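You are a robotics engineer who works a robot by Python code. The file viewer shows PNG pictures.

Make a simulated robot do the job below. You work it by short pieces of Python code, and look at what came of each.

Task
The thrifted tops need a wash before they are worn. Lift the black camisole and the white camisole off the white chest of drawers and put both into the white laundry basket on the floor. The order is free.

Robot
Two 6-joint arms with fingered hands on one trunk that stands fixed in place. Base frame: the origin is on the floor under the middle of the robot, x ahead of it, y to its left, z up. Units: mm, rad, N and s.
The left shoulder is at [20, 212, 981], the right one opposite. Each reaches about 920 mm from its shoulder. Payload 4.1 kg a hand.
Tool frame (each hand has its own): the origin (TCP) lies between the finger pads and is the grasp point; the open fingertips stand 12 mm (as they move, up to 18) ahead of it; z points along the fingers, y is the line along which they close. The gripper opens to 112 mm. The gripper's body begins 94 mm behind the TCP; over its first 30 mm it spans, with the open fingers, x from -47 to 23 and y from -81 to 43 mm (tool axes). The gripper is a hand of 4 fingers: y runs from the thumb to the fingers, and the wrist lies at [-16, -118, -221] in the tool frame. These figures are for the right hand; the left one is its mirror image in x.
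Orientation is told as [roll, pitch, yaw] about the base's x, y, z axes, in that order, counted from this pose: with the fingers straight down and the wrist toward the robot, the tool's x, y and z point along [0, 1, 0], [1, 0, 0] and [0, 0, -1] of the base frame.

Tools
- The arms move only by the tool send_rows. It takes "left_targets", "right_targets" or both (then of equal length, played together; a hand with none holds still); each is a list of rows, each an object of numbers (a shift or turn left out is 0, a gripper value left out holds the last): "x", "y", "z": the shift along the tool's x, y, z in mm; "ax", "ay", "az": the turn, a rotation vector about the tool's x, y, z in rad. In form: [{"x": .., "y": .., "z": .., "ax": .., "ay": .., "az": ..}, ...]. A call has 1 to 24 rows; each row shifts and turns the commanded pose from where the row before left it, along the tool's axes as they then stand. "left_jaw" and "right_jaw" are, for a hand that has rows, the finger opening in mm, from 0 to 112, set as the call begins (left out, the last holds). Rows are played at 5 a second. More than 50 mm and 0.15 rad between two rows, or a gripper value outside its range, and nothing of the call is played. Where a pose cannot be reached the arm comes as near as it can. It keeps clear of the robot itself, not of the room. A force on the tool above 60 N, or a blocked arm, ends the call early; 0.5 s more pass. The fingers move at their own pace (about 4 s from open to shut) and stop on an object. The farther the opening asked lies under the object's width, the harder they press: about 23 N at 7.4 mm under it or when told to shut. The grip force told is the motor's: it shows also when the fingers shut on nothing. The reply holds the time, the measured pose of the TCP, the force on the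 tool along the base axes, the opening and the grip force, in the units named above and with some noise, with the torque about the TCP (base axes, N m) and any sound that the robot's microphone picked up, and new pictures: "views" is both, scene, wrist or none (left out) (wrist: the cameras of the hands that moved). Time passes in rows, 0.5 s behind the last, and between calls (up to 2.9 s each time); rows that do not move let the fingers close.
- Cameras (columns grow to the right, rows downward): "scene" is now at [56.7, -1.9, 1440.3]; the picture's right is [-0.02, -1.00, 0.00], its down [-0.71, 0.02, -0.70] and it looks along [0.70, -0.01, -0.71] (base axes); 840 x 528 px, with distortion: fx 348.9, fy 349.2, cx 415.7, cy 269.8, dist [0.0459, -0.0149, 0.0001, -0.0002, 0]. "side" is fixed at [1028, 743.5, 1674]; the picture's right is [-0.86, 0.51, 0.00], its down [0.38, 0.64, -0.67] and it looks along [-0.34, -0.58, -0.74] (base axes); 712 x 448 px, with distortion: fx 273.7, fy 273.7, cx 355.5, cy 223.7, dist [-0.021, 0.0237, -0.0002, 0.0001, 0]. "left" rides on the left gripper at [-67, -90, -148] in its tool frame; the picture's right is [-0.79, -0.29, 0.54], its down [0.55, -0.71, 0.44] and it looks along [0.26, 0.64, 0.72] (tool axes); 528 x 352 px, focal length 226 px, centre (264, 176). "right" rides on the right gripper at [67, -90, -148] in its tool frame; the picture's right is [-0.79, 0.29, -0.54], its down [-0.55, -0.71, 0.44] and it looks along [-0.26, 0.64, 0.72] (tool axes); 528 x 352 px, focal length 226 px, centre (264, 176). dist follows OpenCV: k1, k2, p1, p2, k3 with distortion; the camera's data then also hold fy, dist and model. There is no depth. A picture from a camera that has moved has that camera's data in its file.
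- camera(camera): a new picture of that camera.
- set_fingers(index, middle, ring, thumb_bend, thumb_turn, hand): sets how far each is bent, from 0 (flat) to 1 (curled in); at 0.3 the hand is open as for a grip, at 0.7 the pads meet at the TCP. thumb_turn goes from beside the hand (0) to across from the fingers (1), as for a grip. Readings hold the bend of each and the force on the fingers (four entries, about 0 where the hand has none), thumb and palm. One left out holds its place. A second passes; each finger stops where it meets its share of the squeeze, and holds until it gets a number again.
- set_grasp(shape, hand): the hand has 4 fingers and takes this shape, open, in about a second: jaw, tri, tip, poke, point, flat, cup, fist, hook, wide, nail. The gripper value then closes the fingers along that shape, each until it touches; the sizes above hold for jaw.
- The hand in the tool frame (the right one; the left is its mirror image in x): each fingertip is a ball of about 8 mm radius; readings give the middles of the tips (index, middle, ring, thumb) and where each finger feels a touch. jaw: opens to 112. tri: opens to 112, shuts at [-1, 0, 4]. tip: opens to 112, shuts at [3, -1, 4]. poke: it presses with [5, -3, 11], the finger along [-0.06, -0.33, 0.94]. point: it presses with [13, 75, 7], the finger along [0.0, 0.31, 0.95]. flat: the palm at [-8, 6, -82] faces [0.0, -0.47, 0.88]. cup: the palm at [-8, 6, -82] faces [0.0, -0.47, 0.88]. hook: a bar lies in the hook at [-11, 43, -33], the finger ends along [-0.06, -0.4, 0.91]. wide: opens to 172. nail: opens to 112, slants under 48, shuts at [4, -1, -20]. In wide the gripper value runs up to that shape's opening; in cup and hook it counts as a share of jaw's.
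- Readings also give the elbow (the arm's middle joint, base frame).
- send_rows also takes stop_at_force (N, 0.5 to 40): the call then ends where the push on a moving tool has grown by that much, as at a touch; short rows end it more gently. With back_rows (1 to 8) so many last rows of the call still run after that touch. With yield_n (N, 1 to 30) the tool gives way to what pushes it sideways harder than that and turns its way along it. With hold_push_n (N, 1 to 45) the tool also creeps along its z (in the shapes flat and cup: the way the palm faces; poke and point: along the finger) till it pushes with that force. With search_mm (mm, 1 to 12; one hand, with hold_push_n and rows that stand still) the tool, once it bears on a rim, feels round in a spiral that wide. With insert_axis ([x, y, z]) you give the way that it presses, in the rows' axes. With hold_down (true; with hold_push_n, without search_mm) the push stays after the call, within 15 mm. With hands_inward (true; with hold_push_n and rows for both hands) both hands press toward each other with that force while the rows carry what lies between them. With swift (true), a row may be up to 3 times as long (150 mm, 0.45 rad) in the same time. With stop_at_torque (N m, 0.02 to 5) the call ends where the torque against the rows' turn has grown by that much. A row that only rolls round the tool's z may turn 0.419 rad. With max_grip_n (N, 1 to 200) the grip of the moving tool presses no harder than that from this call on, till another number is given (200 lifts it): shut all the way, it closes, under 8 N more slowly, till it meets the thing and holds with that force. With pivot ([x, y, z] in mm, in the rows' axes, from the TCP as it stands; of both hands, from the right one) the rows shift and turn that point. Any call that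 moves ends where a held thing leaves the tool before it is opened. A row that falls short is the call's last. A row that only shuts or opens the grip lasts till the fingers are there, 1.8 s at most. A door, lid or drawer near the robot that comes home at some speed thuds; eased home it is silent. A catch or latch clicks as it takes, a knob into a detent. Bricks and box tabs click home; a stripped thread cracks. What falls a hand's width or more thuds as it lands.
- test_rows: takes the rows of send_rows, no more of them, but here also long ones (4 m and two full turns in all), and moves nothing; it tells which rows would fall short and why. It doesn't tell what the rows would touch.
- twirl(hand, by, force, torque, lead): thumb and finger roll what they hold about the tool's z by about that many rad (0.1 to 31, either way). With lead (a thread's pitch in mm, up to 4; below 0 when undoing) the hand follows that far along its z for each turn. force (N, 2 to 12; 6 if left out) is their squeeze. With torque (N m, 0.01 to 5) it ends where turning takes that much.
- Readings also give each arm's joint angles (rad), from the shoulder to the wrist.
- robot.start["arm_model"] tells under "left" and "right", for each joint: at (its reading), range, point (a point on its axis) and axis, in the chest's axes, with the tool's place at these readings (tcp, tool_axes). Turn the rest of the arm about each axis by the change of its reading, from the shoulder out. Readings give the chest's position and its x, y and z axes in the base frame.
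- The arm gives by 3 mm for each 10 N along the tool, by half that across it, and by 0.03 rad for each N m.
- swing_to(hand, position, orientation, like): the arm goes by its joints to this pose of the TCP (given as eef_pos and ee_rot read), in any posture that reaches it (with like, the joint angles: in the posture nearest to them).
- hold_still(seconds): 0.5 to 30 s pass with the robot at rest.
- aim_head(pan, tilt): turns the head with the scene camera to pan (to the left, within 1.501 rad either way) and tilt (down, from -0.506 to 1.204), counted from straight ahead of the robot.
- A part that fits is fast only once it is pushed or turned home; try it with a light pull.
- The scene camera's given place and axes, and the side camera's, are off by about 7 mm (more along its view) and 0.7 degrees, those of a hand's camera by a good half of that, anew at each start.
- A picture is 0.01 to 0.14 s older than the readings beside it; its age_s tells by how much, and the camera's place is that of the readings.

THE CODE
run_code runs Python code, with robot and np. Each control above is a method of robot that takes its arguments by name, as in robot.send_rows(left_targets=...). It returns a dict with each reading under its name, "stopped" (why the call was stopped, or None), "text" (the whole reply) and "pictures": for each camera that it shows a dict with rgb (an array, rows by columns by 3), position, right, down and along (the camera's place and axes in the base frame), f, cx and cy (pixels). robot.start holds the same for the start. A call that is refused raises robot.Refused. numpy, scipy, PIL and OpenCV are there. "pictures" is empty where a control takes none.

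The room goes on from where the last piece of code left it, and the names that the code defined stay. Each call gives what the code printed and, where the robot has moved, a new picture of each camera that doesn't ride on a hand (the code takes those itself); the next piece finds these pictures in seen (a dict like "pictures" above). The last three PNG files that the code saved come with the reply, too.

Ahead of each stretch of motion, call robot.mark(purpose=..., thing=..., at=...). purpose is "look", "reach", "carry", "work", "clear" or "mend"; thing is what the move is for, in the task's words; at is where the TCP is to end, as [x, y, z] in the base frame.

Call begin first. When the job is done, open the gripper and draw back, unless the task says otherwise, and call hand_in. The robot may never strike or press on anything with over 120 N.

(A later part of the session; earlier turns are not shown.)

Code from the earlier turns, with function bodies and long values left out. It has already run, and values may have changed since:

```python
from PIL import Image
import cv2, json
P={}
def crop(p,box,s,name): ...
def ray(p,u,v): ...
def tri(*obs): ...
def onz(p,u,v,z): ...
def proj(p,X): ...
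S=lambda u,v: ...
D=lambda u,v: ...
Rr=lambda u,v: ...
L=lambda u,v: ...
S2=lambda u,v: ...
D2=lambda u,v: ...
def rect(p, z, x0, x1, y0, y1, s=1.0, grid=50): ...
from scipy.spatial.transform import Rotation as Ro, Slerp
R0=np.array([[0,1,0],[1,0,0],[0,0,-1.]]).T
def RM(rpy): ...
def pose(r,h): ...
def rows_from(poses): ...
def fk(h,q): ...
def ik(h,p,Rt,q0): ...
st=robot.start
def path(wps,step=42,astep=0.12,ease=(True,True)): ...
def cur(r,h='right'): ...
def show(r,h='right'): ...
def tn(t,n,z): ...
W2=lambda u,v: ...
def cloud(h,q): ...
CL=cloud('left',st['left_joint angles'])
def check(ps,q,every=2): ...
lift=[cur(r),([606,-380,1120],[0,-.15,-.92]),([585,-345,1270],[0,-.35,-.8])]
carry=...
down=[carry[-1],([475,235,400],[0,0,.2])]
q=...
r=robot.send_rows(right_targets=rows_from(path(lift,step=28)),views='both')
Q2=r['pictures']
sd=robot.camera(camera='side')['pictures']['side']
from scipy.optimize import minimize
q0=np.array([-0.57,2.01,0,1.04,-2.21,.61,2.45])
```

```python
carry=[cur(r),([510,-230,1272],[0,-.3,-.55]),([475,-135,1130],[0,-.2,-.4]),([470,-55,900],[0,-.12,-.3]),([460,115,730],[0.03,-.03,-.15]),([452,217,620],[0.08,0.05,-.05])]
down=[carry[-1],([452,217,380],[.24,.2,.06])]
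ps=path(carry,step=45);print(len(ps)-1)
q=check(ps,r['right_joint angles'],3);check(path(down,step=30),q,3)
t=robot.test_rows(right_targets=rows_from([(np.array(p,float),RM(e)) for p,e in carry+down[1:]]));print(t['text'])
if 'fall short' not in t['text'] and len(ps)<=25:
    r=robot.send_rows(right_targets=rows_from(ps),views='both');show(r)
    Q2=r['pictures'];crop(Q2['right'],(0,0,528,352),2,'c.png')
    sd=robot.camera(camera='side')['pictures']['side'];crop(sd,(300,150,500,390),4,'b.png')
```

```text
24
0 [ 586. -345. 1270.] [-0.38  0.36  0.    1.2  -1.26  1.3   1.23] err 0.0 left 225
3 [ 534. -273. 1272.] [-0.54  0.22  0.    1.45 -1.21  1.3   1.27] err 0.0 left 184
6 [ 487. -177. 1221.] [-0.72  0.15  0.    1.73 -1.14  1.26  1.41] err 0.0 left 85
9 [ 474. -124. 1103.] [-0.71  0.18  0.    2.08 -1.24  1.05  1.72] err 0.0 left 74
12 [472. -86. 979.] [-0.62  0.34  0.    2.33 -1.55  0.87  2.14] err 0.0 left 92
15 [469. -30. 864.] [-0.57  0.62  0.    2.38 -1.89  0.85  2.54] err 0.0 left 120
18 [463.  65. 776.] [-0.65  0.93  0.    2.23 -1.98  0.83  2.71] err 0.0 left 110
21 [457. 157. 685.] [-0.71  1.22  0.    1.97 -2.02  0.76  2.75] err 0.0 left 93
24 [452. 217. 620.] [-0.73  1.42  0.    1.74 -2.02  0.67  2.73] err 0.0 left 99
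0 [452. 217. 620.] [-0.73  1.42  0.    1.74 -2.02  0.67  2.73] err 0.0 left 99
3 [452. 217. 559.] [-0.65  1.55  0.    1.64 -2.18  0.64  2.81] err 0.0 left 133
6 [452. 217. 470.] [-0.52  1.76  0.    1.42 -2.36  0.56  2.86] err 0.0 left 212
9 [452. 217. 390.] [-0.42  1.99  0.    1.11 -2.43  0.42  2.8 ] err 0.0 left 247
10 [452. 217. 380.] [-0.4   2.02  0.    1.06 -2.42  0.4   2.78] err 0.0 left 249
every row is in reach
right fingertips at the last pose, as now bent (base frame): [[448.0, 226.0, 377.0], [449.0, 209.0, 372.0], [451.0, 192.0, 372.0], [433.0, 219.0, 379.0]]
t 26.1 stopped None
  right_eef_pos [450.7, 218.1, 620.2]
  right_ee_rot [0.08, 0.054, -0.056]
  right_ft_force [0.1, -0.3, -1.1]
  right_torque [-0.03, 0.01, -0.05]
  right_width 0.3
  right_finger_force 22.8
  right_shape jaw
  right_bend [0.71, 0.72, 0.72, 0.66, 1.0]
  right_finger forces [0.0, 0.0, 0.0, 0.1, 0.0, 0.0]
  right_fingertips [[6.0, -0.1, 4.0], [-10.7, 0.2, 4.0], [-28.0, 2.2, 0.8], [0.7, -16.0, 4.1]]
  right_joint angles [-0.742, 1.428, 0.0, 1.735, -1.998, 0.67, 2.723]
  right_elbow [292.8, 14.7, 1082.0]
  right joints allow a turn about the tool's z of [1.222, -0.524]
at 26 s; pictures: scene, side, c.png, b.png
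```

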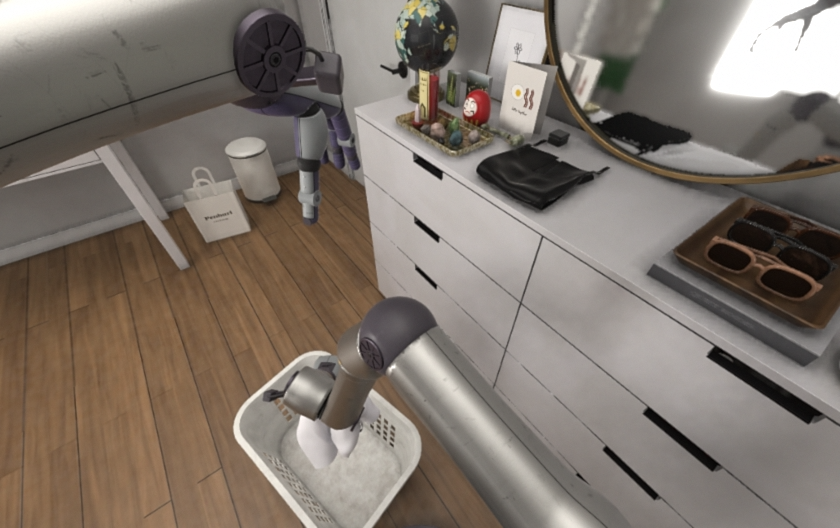

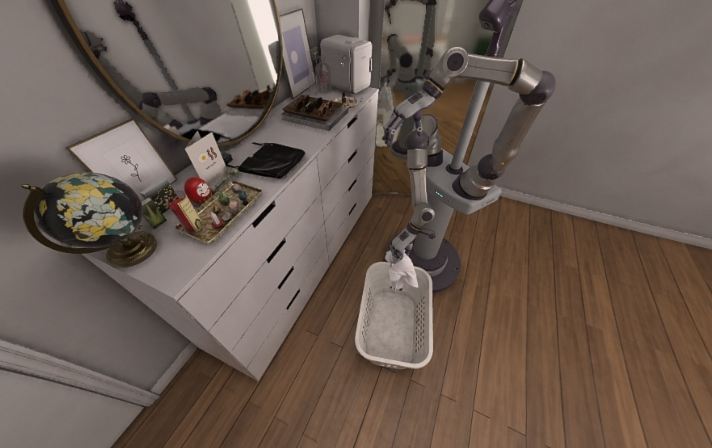

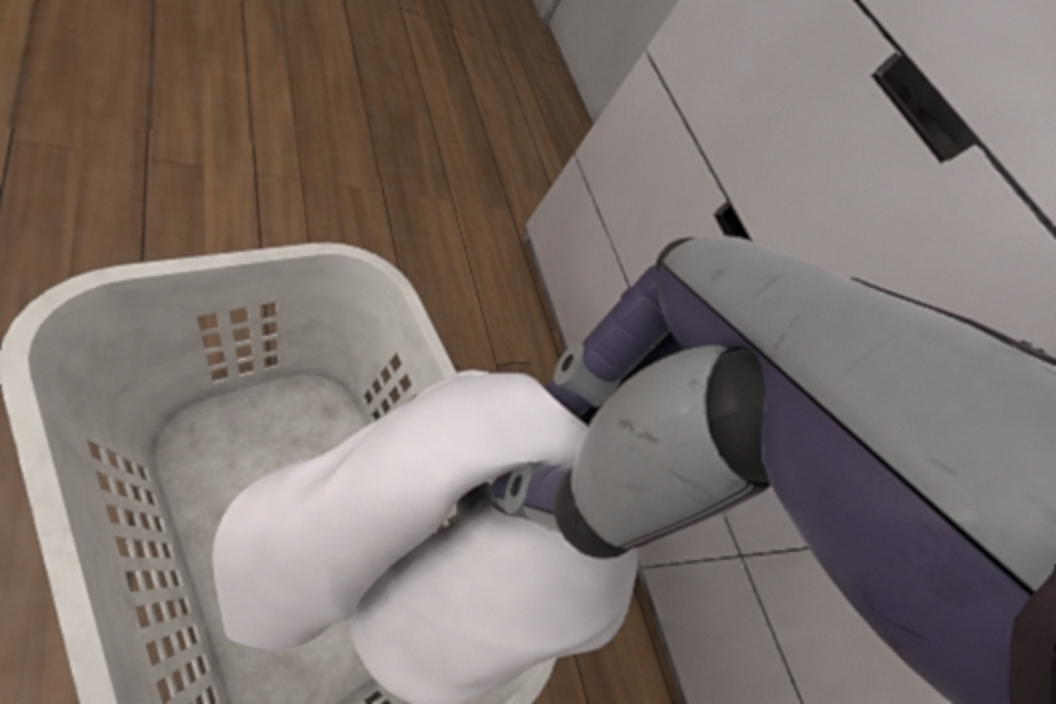

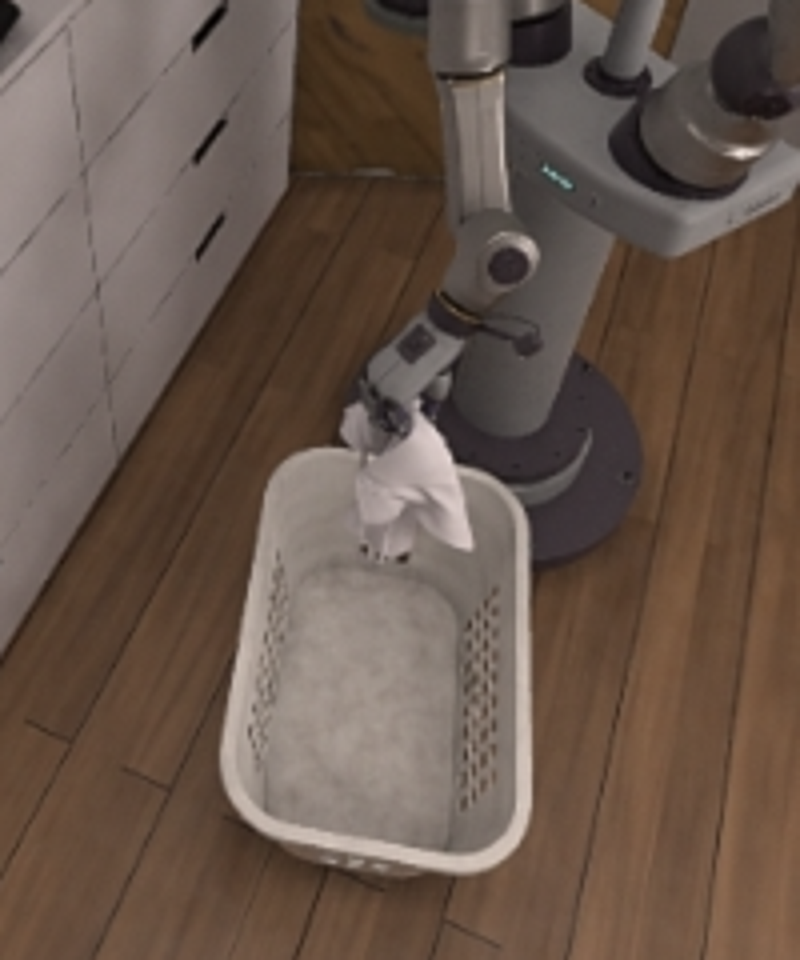

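```python
down=[cur(r),([460,215,383],[.24,.2,.06])]
rows=rows_from(path(down,step=30));t=robot.test_rows(right_targets=rows);print(t['text'])
robot.mark(purpose='carry',thing='white camisole',at=[460,215,383])
r=robot.send_rows(right_targets=rows,views='both');show(r)
Q2=r['pictures'];crop(Q2['right'],(0,0,528,352),2,'c.png')
sd=robot.camera(camera='side')['pictures']['side'];crop(sd,(300,150,500,390),4,'b.png')
```

```text
every row is in reach
right fingertips at the last pose, as now bent (base frame): [[459.0, 222.0, 380.0], [459.0, 206.0, 376.0], [462.0, 189.0, 374.0], [443.0, 217.0, 382.0]]
t 30.9 stopped None
  right_eef_pos [458.6, 216.4, 382.5]
  right_ee_rot [0.24, 0.197, 0.064]
  right_ft_force [-0.9, 0.1, -1.3]
  right_torque [-0.05, 0.0, 0.02]
  right_width 0.3
  right_finger_force 23.3
  right_shape jaw
  right_bend [0.71, 0.72, 0.72, 0.66, 1.0]
  right_finger forces [0.0, 0.0, 0.1, 0.0, 0.0, 0.1]
  right_fingertips [[6.0, -0.1, 4.0], [-10.7, 0.2, 4.0], [-28.0, 2.2, 0.8], [0.7, -16.0, 4.1]]
  right_joint angles [-0.4, 2.018, 0.0, 1.044, -2.403, 0.387, 2.754]
  right_elbow [315.5, -26.8, 841.1]
  right joints allow a turn about the tool's z of [0.349, -0.175]
at 31 s; pictures: scene, side, c.png, b.png
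```

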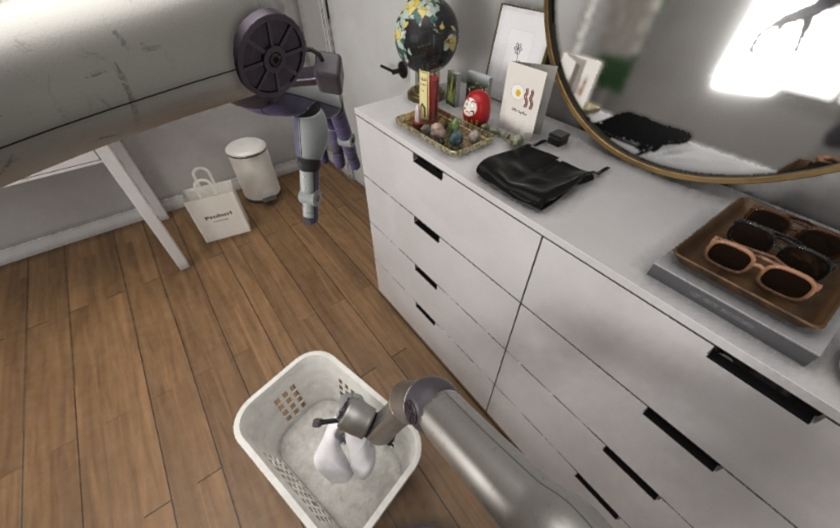

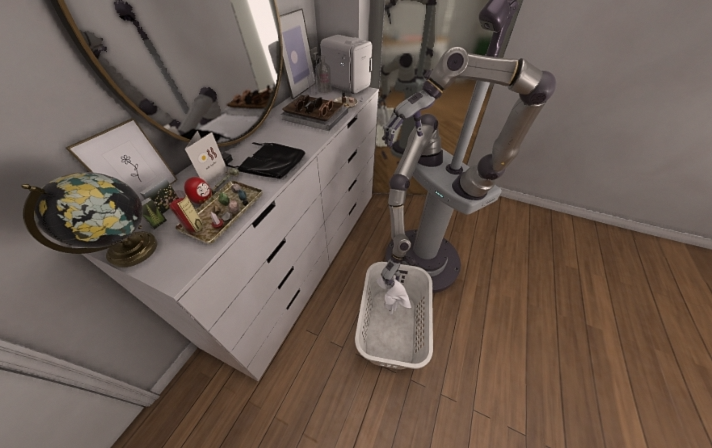

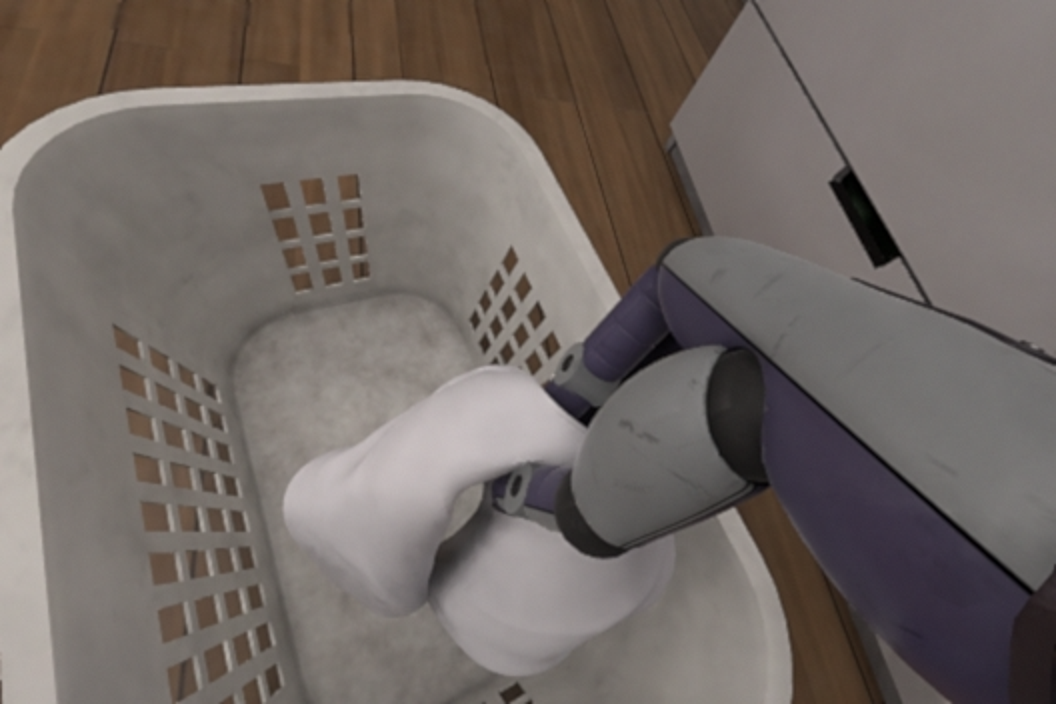

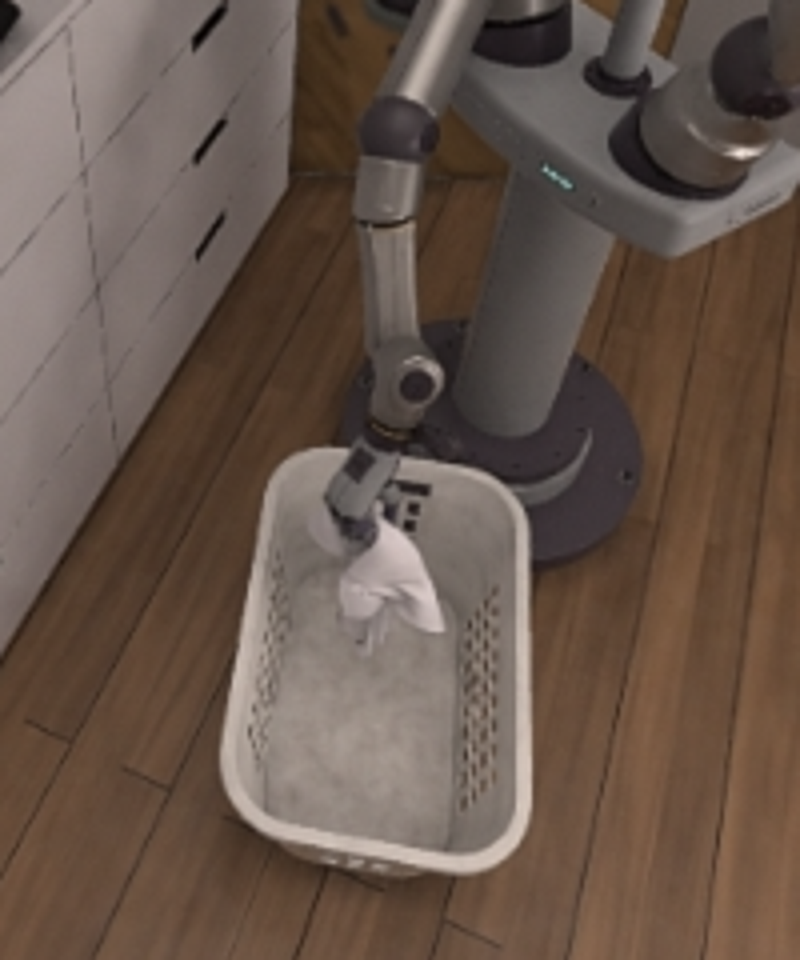

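```python
robot.mark(purpose='clear',thing='white camisole',at=[460,215,383])
r=robot.send_rows(right_targets=[{'z':0}],right_jaw=112,views='both');show(r);print(r['text'][-300:])
Q2=r['pictures'];crop(Q2['right'],(0,0,528,352),2,'c.png')
sd=robot.camera(camera='side')['pictures']['side'];crop(sd,(300,150,500,390),4,'b.png')
```

```text
t 32.6 stopped None
  right_eef_pos [458.5, 216.5, 382.6]
  right_ee_rot [0.242, 0.197, 0.064]
  right_ft_force [0.3, 0.1, 0.6]
  right_mean force [0.04, 0.17, 0.08]
  right_torque [0.0, 0.02, 0.02]
  right_width 111.5
  right_finger_force 0.0
  right_shape jaw
  right_bend [0.3, 0.3, 0.3, 0.3, 0.97]
  right_finger forces [0.0, 0.0, 0.0, 0.0, 0.1, 0.0]
  right_fingertips [[12.9, 62.5, 4.4], [-11.2, 63.0, 4.9], [-33.5, 64.1, 0.4], [-0.1, -64.4, 1.9]]
  right_joint angles [-0.4, 2.018, 0.0, 1.044, -2.407, 0.387, 2.758]
  right_elbow [315.5, -26.8, 841.1]
  right joints allow a turn about the tool's z of [0.349, -0.175]
]
right_joint angles: [-0.4, 2.018, 0.0, 1.044, -2.407, 0.387, 2.758]
right_elbow: [315.5, -26.8, 841.1]
right joints allow a turn about the tool's z of: [0.349, -0.175]
chest position: [-0.5, 1.2, 980.9]
chest axes: [[1.0, 0.0, 0.0], [0.0, 1.0, 0.0], [0.0, 0.0, 1.0]]
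head pan, tilt: [-0.021, 0.792]
at 33 s; pictures: scene, side, c.png, b.png
```

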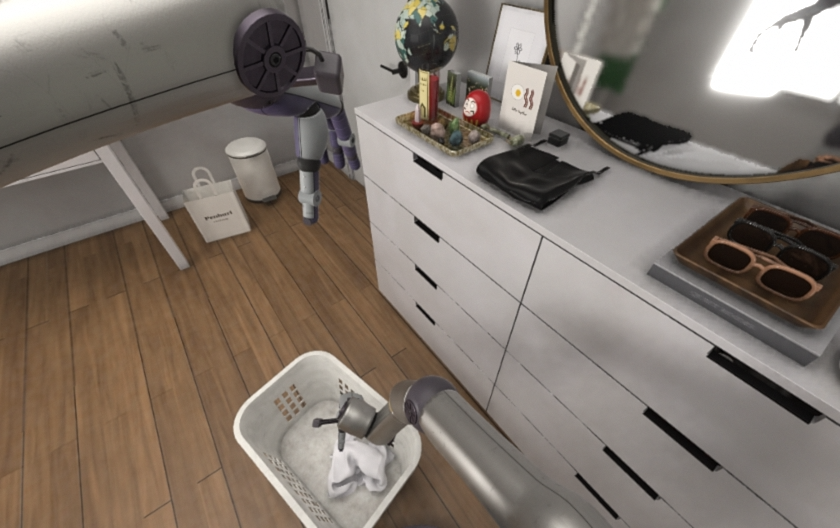

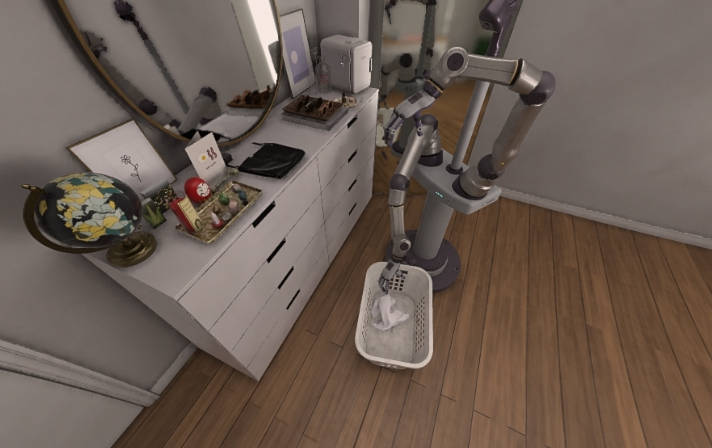

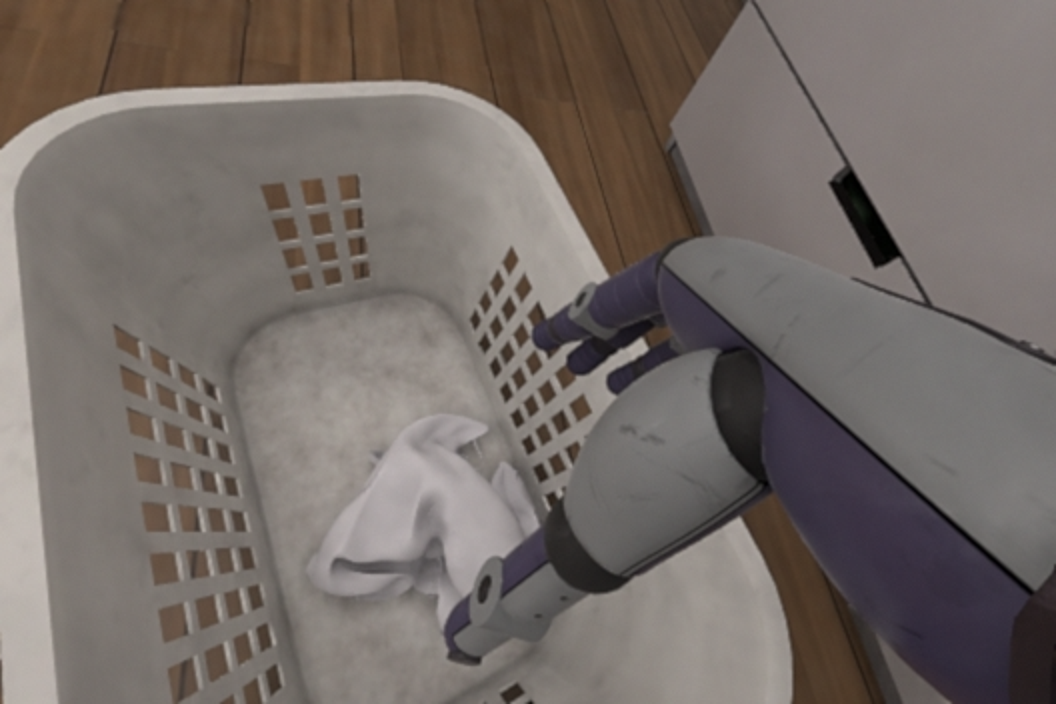

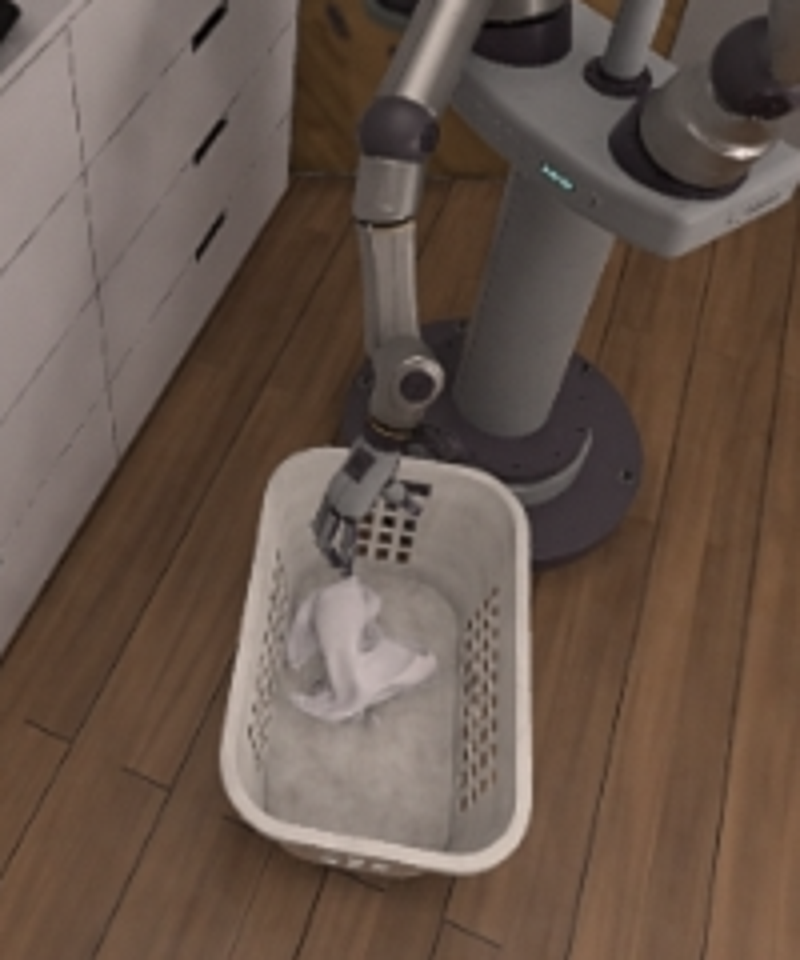

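```python
qq=np.array([-0.19,1.,0,.7,-.88,1.17,.98])
for t_ in (460,475):
  for e in ([0,-.06,-.95],[.1,-.08,-.95],[.1,-.08,-.75],[.08,-.08,-.6],[.05,-.08,-.5]):
    out=[]
    for z in (985,1030):
        q,err=ik('right',tn(t_,666,z),RM(e),qq);out+=[round(q[3],2),round(err,1)]
    print(t_,e,out)
ims=[rect(p,980,620,1020,-500,-100,1.5) for p in (P['right'],P['left'],seen['scene'],seen['side'])]
for im in ims:
    g=tn(468,664,990);Rt=RM([.08,-.08,-.62])
    for tip in r['right_fingertips']:
        x,y,_=g+Rt@np.array(tip);cv2.circle(im,(int((-100-y)*1.5),int((1020-x)*1.5)),12,(255,0,0),1)
Image.fromarray(np.vstack([np.hstack(ims[:2]),np.hstack(ims[2:])])).save('a.png')
```

```text
460 [0, -0.06, -0.95] [np.float64(0.41), np.float64(15.2), np.float64(0.41), np.float64(27.0)]
460 [0.1, -0.08, -0.95] [np.float64(0.54), np.float64(0.0), np.float64(0.41), np.float64(11.0)]
460 [0.1, -0.08, -0.75] [np.float64(0.85), np.float64(0.0), np.float64(0.4), np.float64(0.4)]
460 [0.08, -0.08, -0.6] [np.float64(0.91), np.float64(0.0), np.float64(0.61), np.float64(0.0)]
460 [0.05, -0.08, -0.5] [np.float64(0.91), np.float64(0.0), np.float64(0.6), np.float64(0.0)]
475 [0, -0.06, -0.95] [np.float64(0.41), np.float64(24.4), np.float64(0.41), np.float64(36.0)]
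475 [0.1, -0.08, -0.95] [np.float64(0.41), np.float64(8.1), np.float64(0.41), np.float64(19.9)]
475 [0.1, -0.08, -0.75] [np.float64(0.63), np.float64(0.0), np.float64(0.4), np.float64(9.1)]
475 [0.08, -0.08, -0.6] [np.float64(0.73), np.float64(0.0), np.float64(0.39), np.float64(5.7)]
475 [0.05, -0.08, -0.5] [np.float64(0.73), np.float64(0.0), np.float64(0.39), np.float64(5.6)]
at 33 s; pictures: a.png
```

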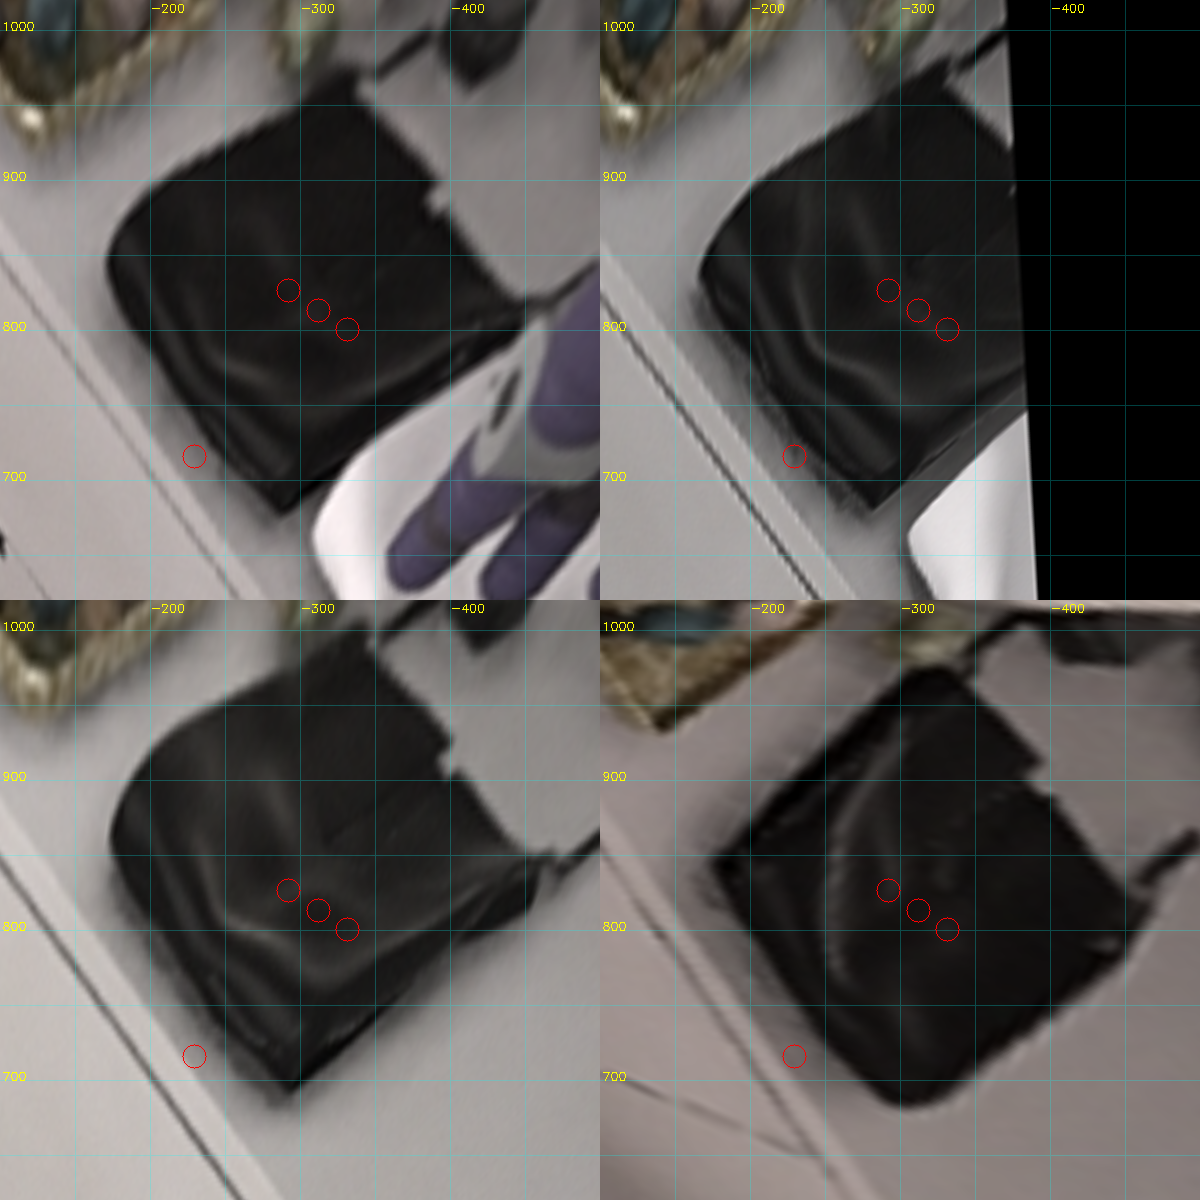

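```python
eg=[.08,-.07,-.65];g=tn(468,664,989)
wp=[cur(r),([470,70,700],[.08,-.02,-.18]),([535,-105,990],[.03,-.15,-.42]),([645,-200,1072],[.06,-.2,-.58]),(tn(462,658,1050),[.08,-.15,-.65])]
ps=path(wp,step=46);print(len(ps)-1);check(ps,r['right_joint angles'],2)
rows=rows_from(ps);t=robot.test_rows(right_targets=rows);print(t['text'])
t2=robot.test_rows(right_targets=rows_from([(np.array(p,float),RM(e)) for p,e in wp+[(tn(468,664,1010),[.08,-.08,-.65]),(tn(468,664,982),eg)]]));print(t2['text'])
if 'fall short' not in t['text']+t2['text']:
    robot.mark(purpose='reach',thing='black camisole',at=[float(v) for v in g])
    r=robot.send_rows(right_targets=rows,views='both');show(r)
    Q3=r['pictures'];crop(Q3['right'],(0,0,528,352),2,'c.png')
    im=rect(Q3['right'],978,620,1020,-500,-100,2)
    for tip in r['right_fingertips']:
        x,y,_=g+RM(eg)@np.array(tip);cv2.circle(im,(int((-100-y)*2),int((1020-x)*2)),16,(255,0,0),1)
    Image.fromarray(im).save('a.png')
```

```text
24
0 [458. 216. 383.] [-0.4   2.02  0.    1.05 -2.41  0.39  2.76] err 0.0 left 250
2 [459. 199. 427.] [-0.41  1.86  0.    1.31 -2.49  0.52  2.88] err 0.0 left 252
4 [461. 163. 510.] [-0.45  1.61  0.    1.67 -2.48  0.69  2.95] err 0.0 left 188
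6 [464. 124. 592.] [-0.49  1.39  0.    1.93 -2.4   0.79  2.96] err 0.0 left 144
8 [468.  84. 673.] [-0.51  1.17  0.    2.12 -2.29  0.84  2.92] err 0.0 left 138
10 [475.  42. 754.] [-0.53  0.95  0.    2.25 -2.16  0.84  2.82] err 0.0 left 137
12 [487.  -1. 833.] [-0.55  0.74  0.    2.3  -1.97  0.82  2.63] err 0.0 left 121
14 [504. -46. 909.] [-0.55  0.56  0.    2.26 -1.74  0.81  2.36] err 0.0 left 97
16 [530. -96. 980.] [-0.53  0.43  0.    2.15 -1.54  0.85  2.08] err 0.0 left 81
18 [ 575. -148. 1039.] [-0.47  0.41  0.    1.94 -1.4   0.9   1.85] err 0.0 left 84
20 [ 642. -198. 1072.] [-0.37  0.51  0.    1.63 -1.31  0.93  1.64] err 0.0 left 136
22 [ 719. -245. 1065.] [-0.27  0.72  0.    1.19 -1.15  0.94  1.37] err 0.0 left 204
24 [ 759. -266. 1050.] [-0.22  0.91  0.    0.79 -1.    1.02  1.13] err 0.0 left 219
every row is in reach
right fingertips at the last pose, as now bent (base frame): [[820.0, -293.0, 1056.0], [806.0, -311.0, 1053.0], [793.0, -330.0, 1056.0], [712.0, -226.0, 1038.0]]
every row is in reach
right fingertips at the last pose, as now bent (base frame): [[828.0, -295.0, 983.0], [814.0, -313.0, 980.0], [801.0, -332.0, 982.0], [719.0, -227.0, 975.0]]
t 37.9 stopped None
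  right_eef_pos [762.6, -264.5, 1048.4]
  right_ee_rot [0.079, -0.145, -0.649]
  right_ft_force [0.0, 0.2, -0.4]
  right_torque [-0.01, 0.02, 0.01]
  right_width 111.5
  right_finger_force 0.0
  right_shape jaw
  right_bend [0.3, 0.3, 0.3, 0.3, 0.97]
  right_finger forces [0.1, 0.0, 0.0, 0.0, 0.0, 0.1]
  right_fingertips [[12.9, 62.5, 4.4], [-11.2, 63.0, 4.9], [-33.5, 64.1, 0.4], [-0.1, -64.4, 1.9]]
  right_joint angles [-0.223, 0.944, 0.0, 0.726, -0.981, 1.038, 1.1]
  right_elbow [335.0, -209.8, 1182.2]
  right joints allow a turn about the tool's z of [0.0, -0.873]
at 38 s; pictures: scene, side, c.png, a.png
```

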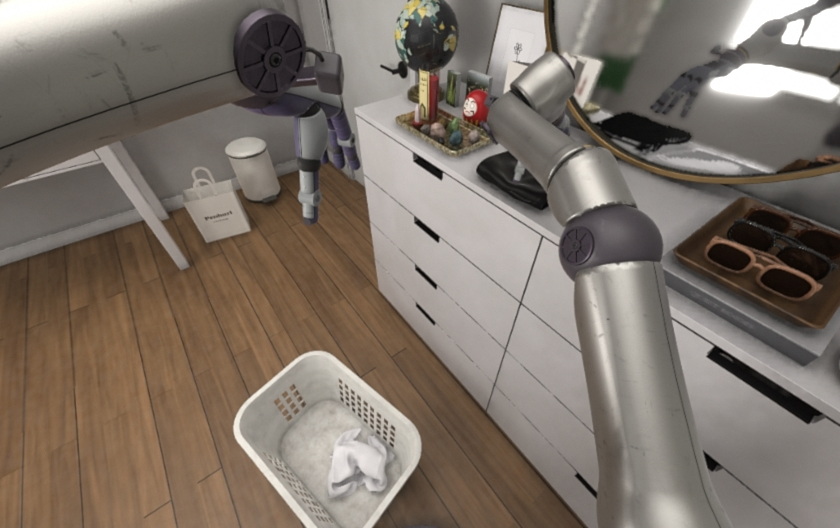

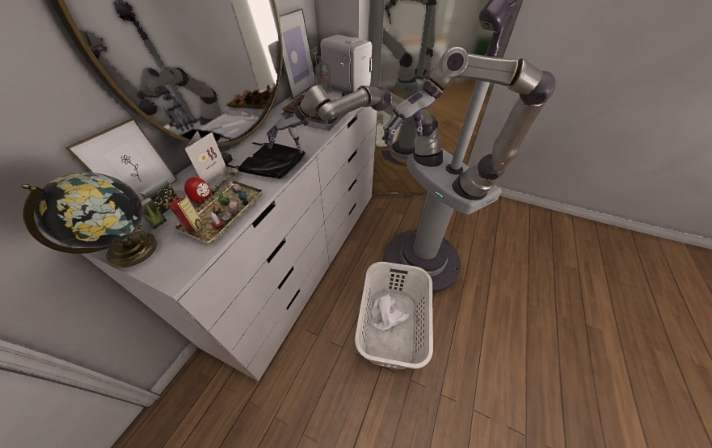

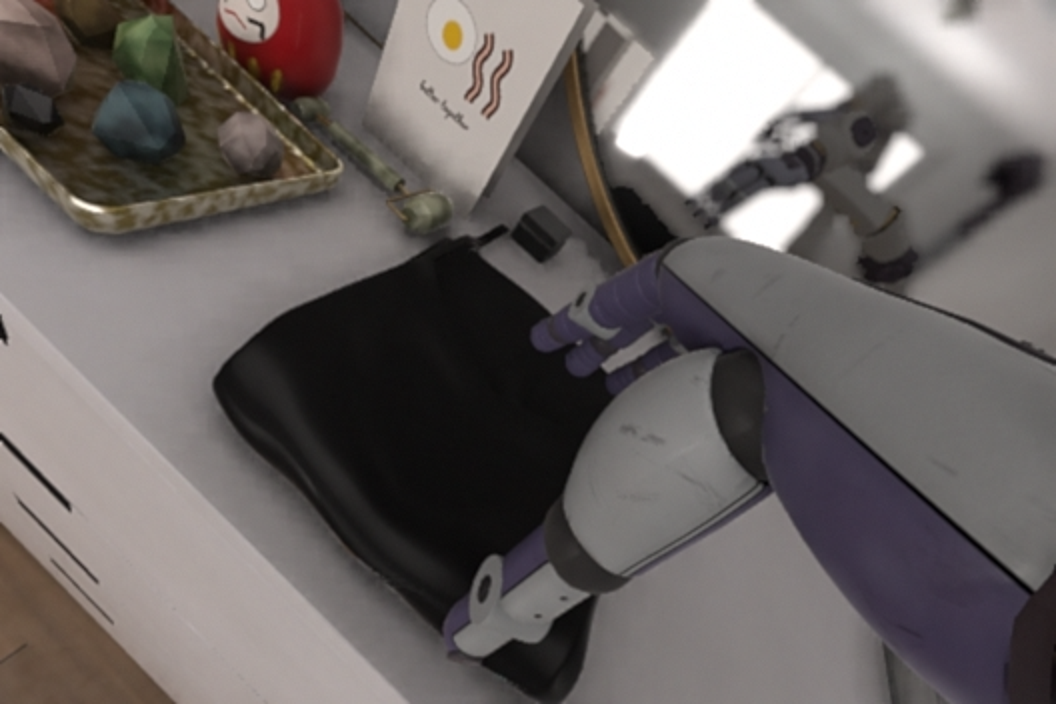

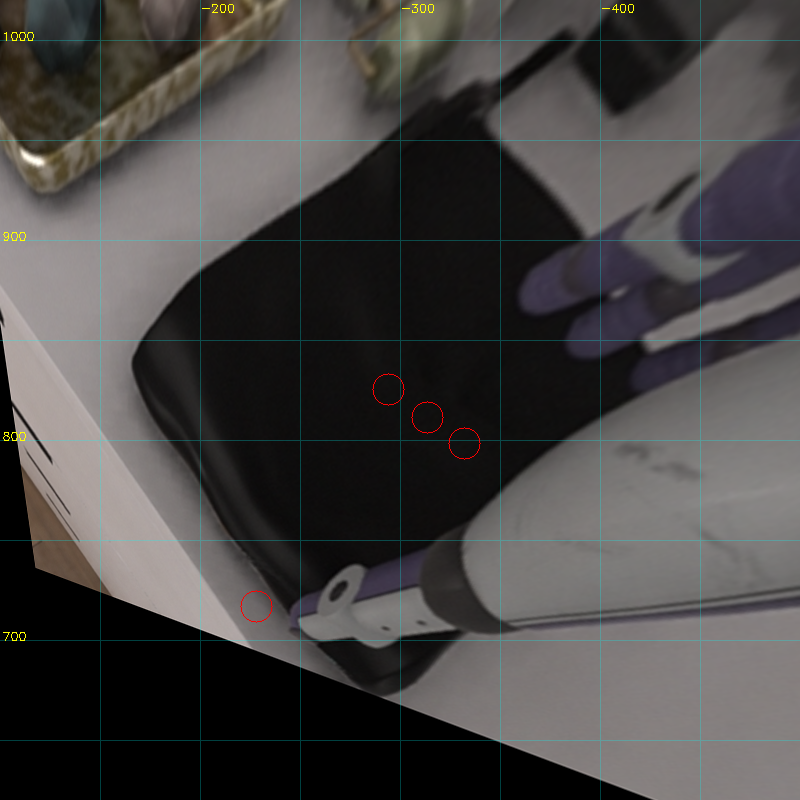

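```python
eg=[.08,-.06,-.65]
ps2=[ps[-1],(tn(465,661,1030),RM([.08,-.11,-.65])),(tn(467,664,1010),RM([.08,-.07,-.65]))]+[(tn(467,664,z),RM(eg)) for z in (1000,995,991,988,985,982,979)]
r=robot.send_rows(right_targets=rows_from(ps2),stop_at_force=3.5,views='wrist');show(r)
crop(r['pictures']['right'],(0,0,528,352),2,'a.png')
if r['stopped'] and r['right_eef_pos'][2]<994:
    r=robot.send_rows(right_targets=[{'z':0}]*6,right_jaw=0,hold_push_n=3,views='wrist');show(r)
    crop(r['pictures']['right'],(0,0,528,352),2,'c.png')
```

```text
t 41.4 stopped stopped in row 8 (right hand): the force on the tool changed by as much as was asked; the commanded pose now lies on the row's line, as far along as the tool got
  right_eef_pos [768.7, -266.8, 989.7]
  right_ee_rot [0.079, -0.059, -0.647]
  right_ft_force [0.0, 0.7, 2.1]
  right_torque [0.01, 0.04, -0.03]
  right_width 111.5
  right_finger_force 0.0
  right_shape jaw
  right_bend [0.3, 0.3, 0.3, 0.3, 0.97]
  right_finger forces [0.0, 0.0, 0.1, 0.0, 1.3, 0.1]
  right_fingertips [[12.9, 62.5, 4.4], [-11.4, 64.3, 5.0], [-33.5, 64.1, 0.4], [-0.1, -64.4, 1.9]]
  right_touch [None, None, None, [-0.4, -64.9, 10.6]]
  right_joint angles [-0.18, 1.03, 0.0, 0.675, -0.902, 1.026, 1.063]
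  right_elbow [350.7, -208.3, 1150.2]
  right joints allow a turn about the tool's z of [0.0, -0.698]
t 47.5 stopped None
  right_eef_pos [768.5, -267.7, 993.1]
  right_ee_rot [0.077, -0.059, -0.648]
  right_ft_force [-0.4, 0.6, 2.4]
  right_mean force [-0.07, 0.53, 3.23]
  right_torque [-0.04, 0.01, -0.03]
  right_width 0.0
  right_finger_force 23.0
  right_shape jaw
  right_bend [0.71, 0.71, 0.72, 0.66, 1.0]
  right_finger forces [0.0, 0.0, 0.0, 0.0, 0.0, 0.0]
  right_fingertips [[5.8, 1.6, 3.6], [-10.7, 2.9, 3.9], [-29.0, 2.3, 1.1], [-0.3, -16.0, 4.0]]
  right_joint angles [-0.182, 1.042, 0.0, 0.632, -0.888, 1.049, 1.035]
  right_elbow [352.7, -208.4, 1149.2]
  right joints allow a turn about the tool's z of [0.0, -0.698]
at 47 s; pictures: scene, side, a.png, c.png
```

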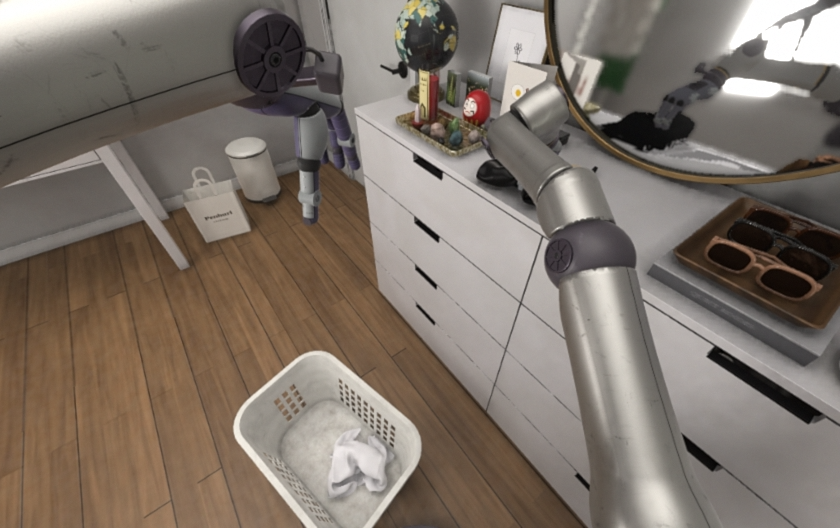

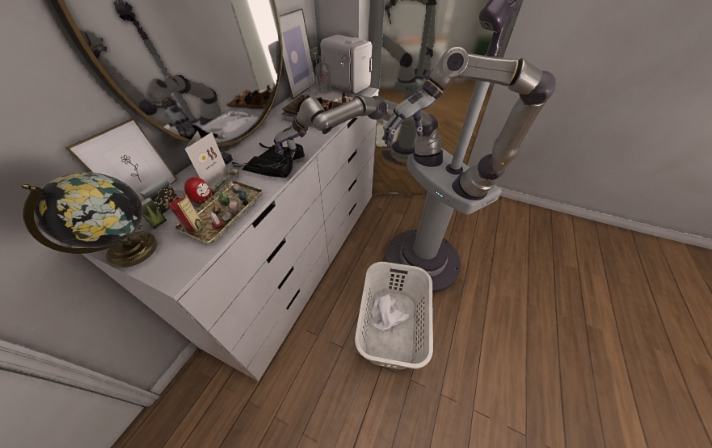

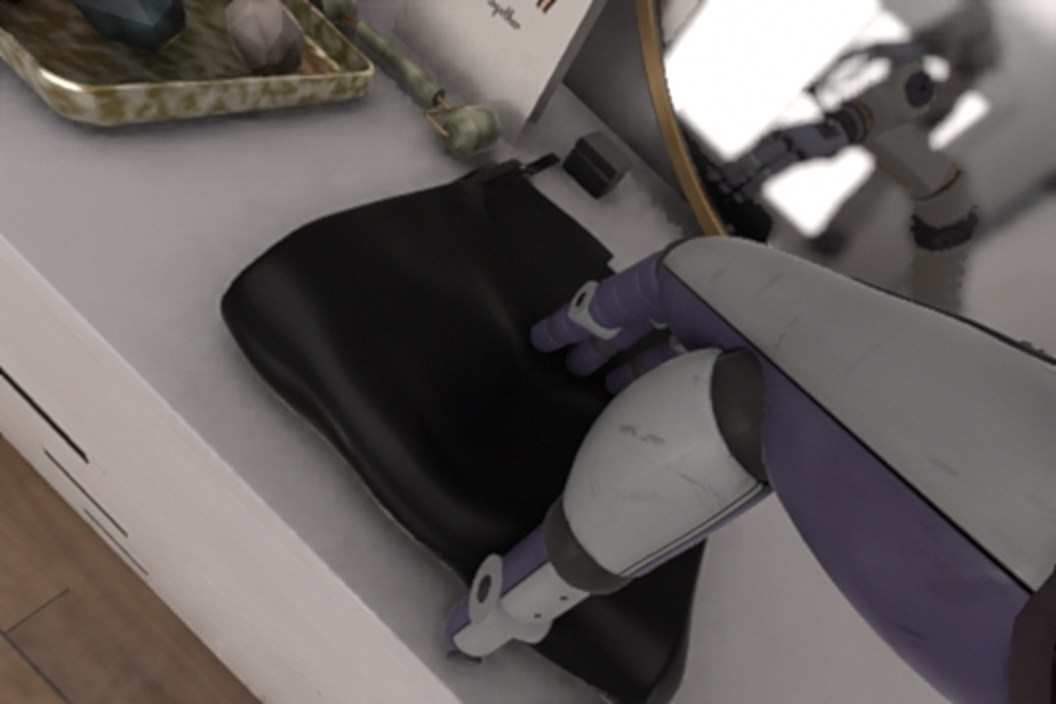

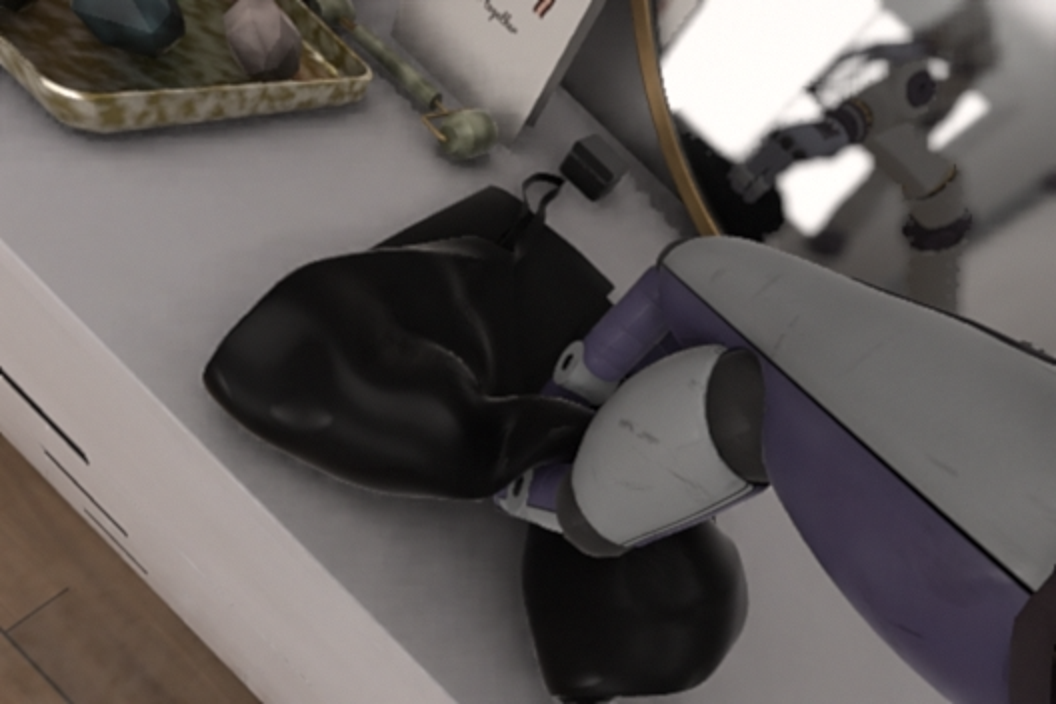

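```python
lift=[cur(r),([742,-275,1120],[.06,-.2,-.62]),([680,-275,1270],[.03,-.42,-.58])]
ps=path(lift,step=28);check(ps,r['right_joint angles'],2)
rows=rows_from(ps);t=robot.test_rows(right_targets=rows);print(t['text'])
if 'fall short' not in t['text']:
    robot.mark(purpose='carry',thing='black camisole',at=[465,240,396])
    r=robot.send_rows(right_targets=rows,views='both');show(r)
    Q2=r['pictures'];crop(Q2['right'],(0,0,528,352),2,'c.png')
    sd=robot.camera(camera='side')['pictures']['side'];crop(sd,(170,40,370,230),5,'b.png')
```

```text
0 [ 768. -268.  993.] [-0.18  1.04  0.    0.64 -0.89  1.04  1.04] err 0.0 left 222
2 [ 765. -270. 1020.] [-0.19  1.01  0.    0.63 -0.9   1.07  1.02] err 0.0 left 223
4 [ 754. -274. 1072.] [-0.23  0.94  0.    0.64 -0.93  1.09  0.99] err 0.0 left 216
6 [ 741. -275. 1123.] [-0.26  0.87  0.    0.66 -0.98  1.12  0.98] err 0.0 left 201
8 [ 725. -275. 1173.] [-0.3   0.79  0.    0.71 -1.04  1.13  0.98] err 0.0 left 189
10 [ 704. -275. 1222.] [-0.35  0.7   0.    0.78 -1.11  1.13  1.  ] err 0.0 left 184
12 [ 684. -275. 1262.] [-0.39  0.63  0.    0.84 -1.17  1.13  1.02] err 0.0 left 186
13 [ 680. -275. 1270.] [-0.39  0.61  0.    0.86 -1.18  1.13  1.02] err 0.0 left 186
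every row is in reach
right fingertips at the last pose, as now bent (base frame): [[687.0, -270.0, 1267.0], [679.0, -285.0, 1267.0], [667.0, -299.0, 1269.0], [670.0, -267.0, 1259.0]]
t 50.5 stopped None
  right_eef_pos [681.0, -273.5, 1270.0]
  right_ee_rot [0.034, -0.422, -0.587]
  right_ft_force [-0.4, -0.7, -0.9]
  right_torque [0.01, 0.03, 0.02]
  right_width 0.0
  right_finger_force 22.9
  right_shape jaw
  right_bend [0.71, 0.71, 0.71, 0.67, 1.0]
  right_finger forces [0.1, 0.0, 0.0, 0.0, 0.1, 0.1]
  right_fingertips [[5.8, 1.6, 3.6], [-10.7, 2.9, 3.9], [-28.8, 2.5, 0.2], [0.6, -15.1, 3.8]]
  right_joint angles [-0.398, 0.609, 0.0, 0.866, -1.189, 1.133, 1.038]
  right_elbow [244.0, -221.6, 1279.1]
  right joints allow a turn about the tool's z of [0.175, -0.698]
at 51 s; pictures: scene, side, c.png, b.png
```

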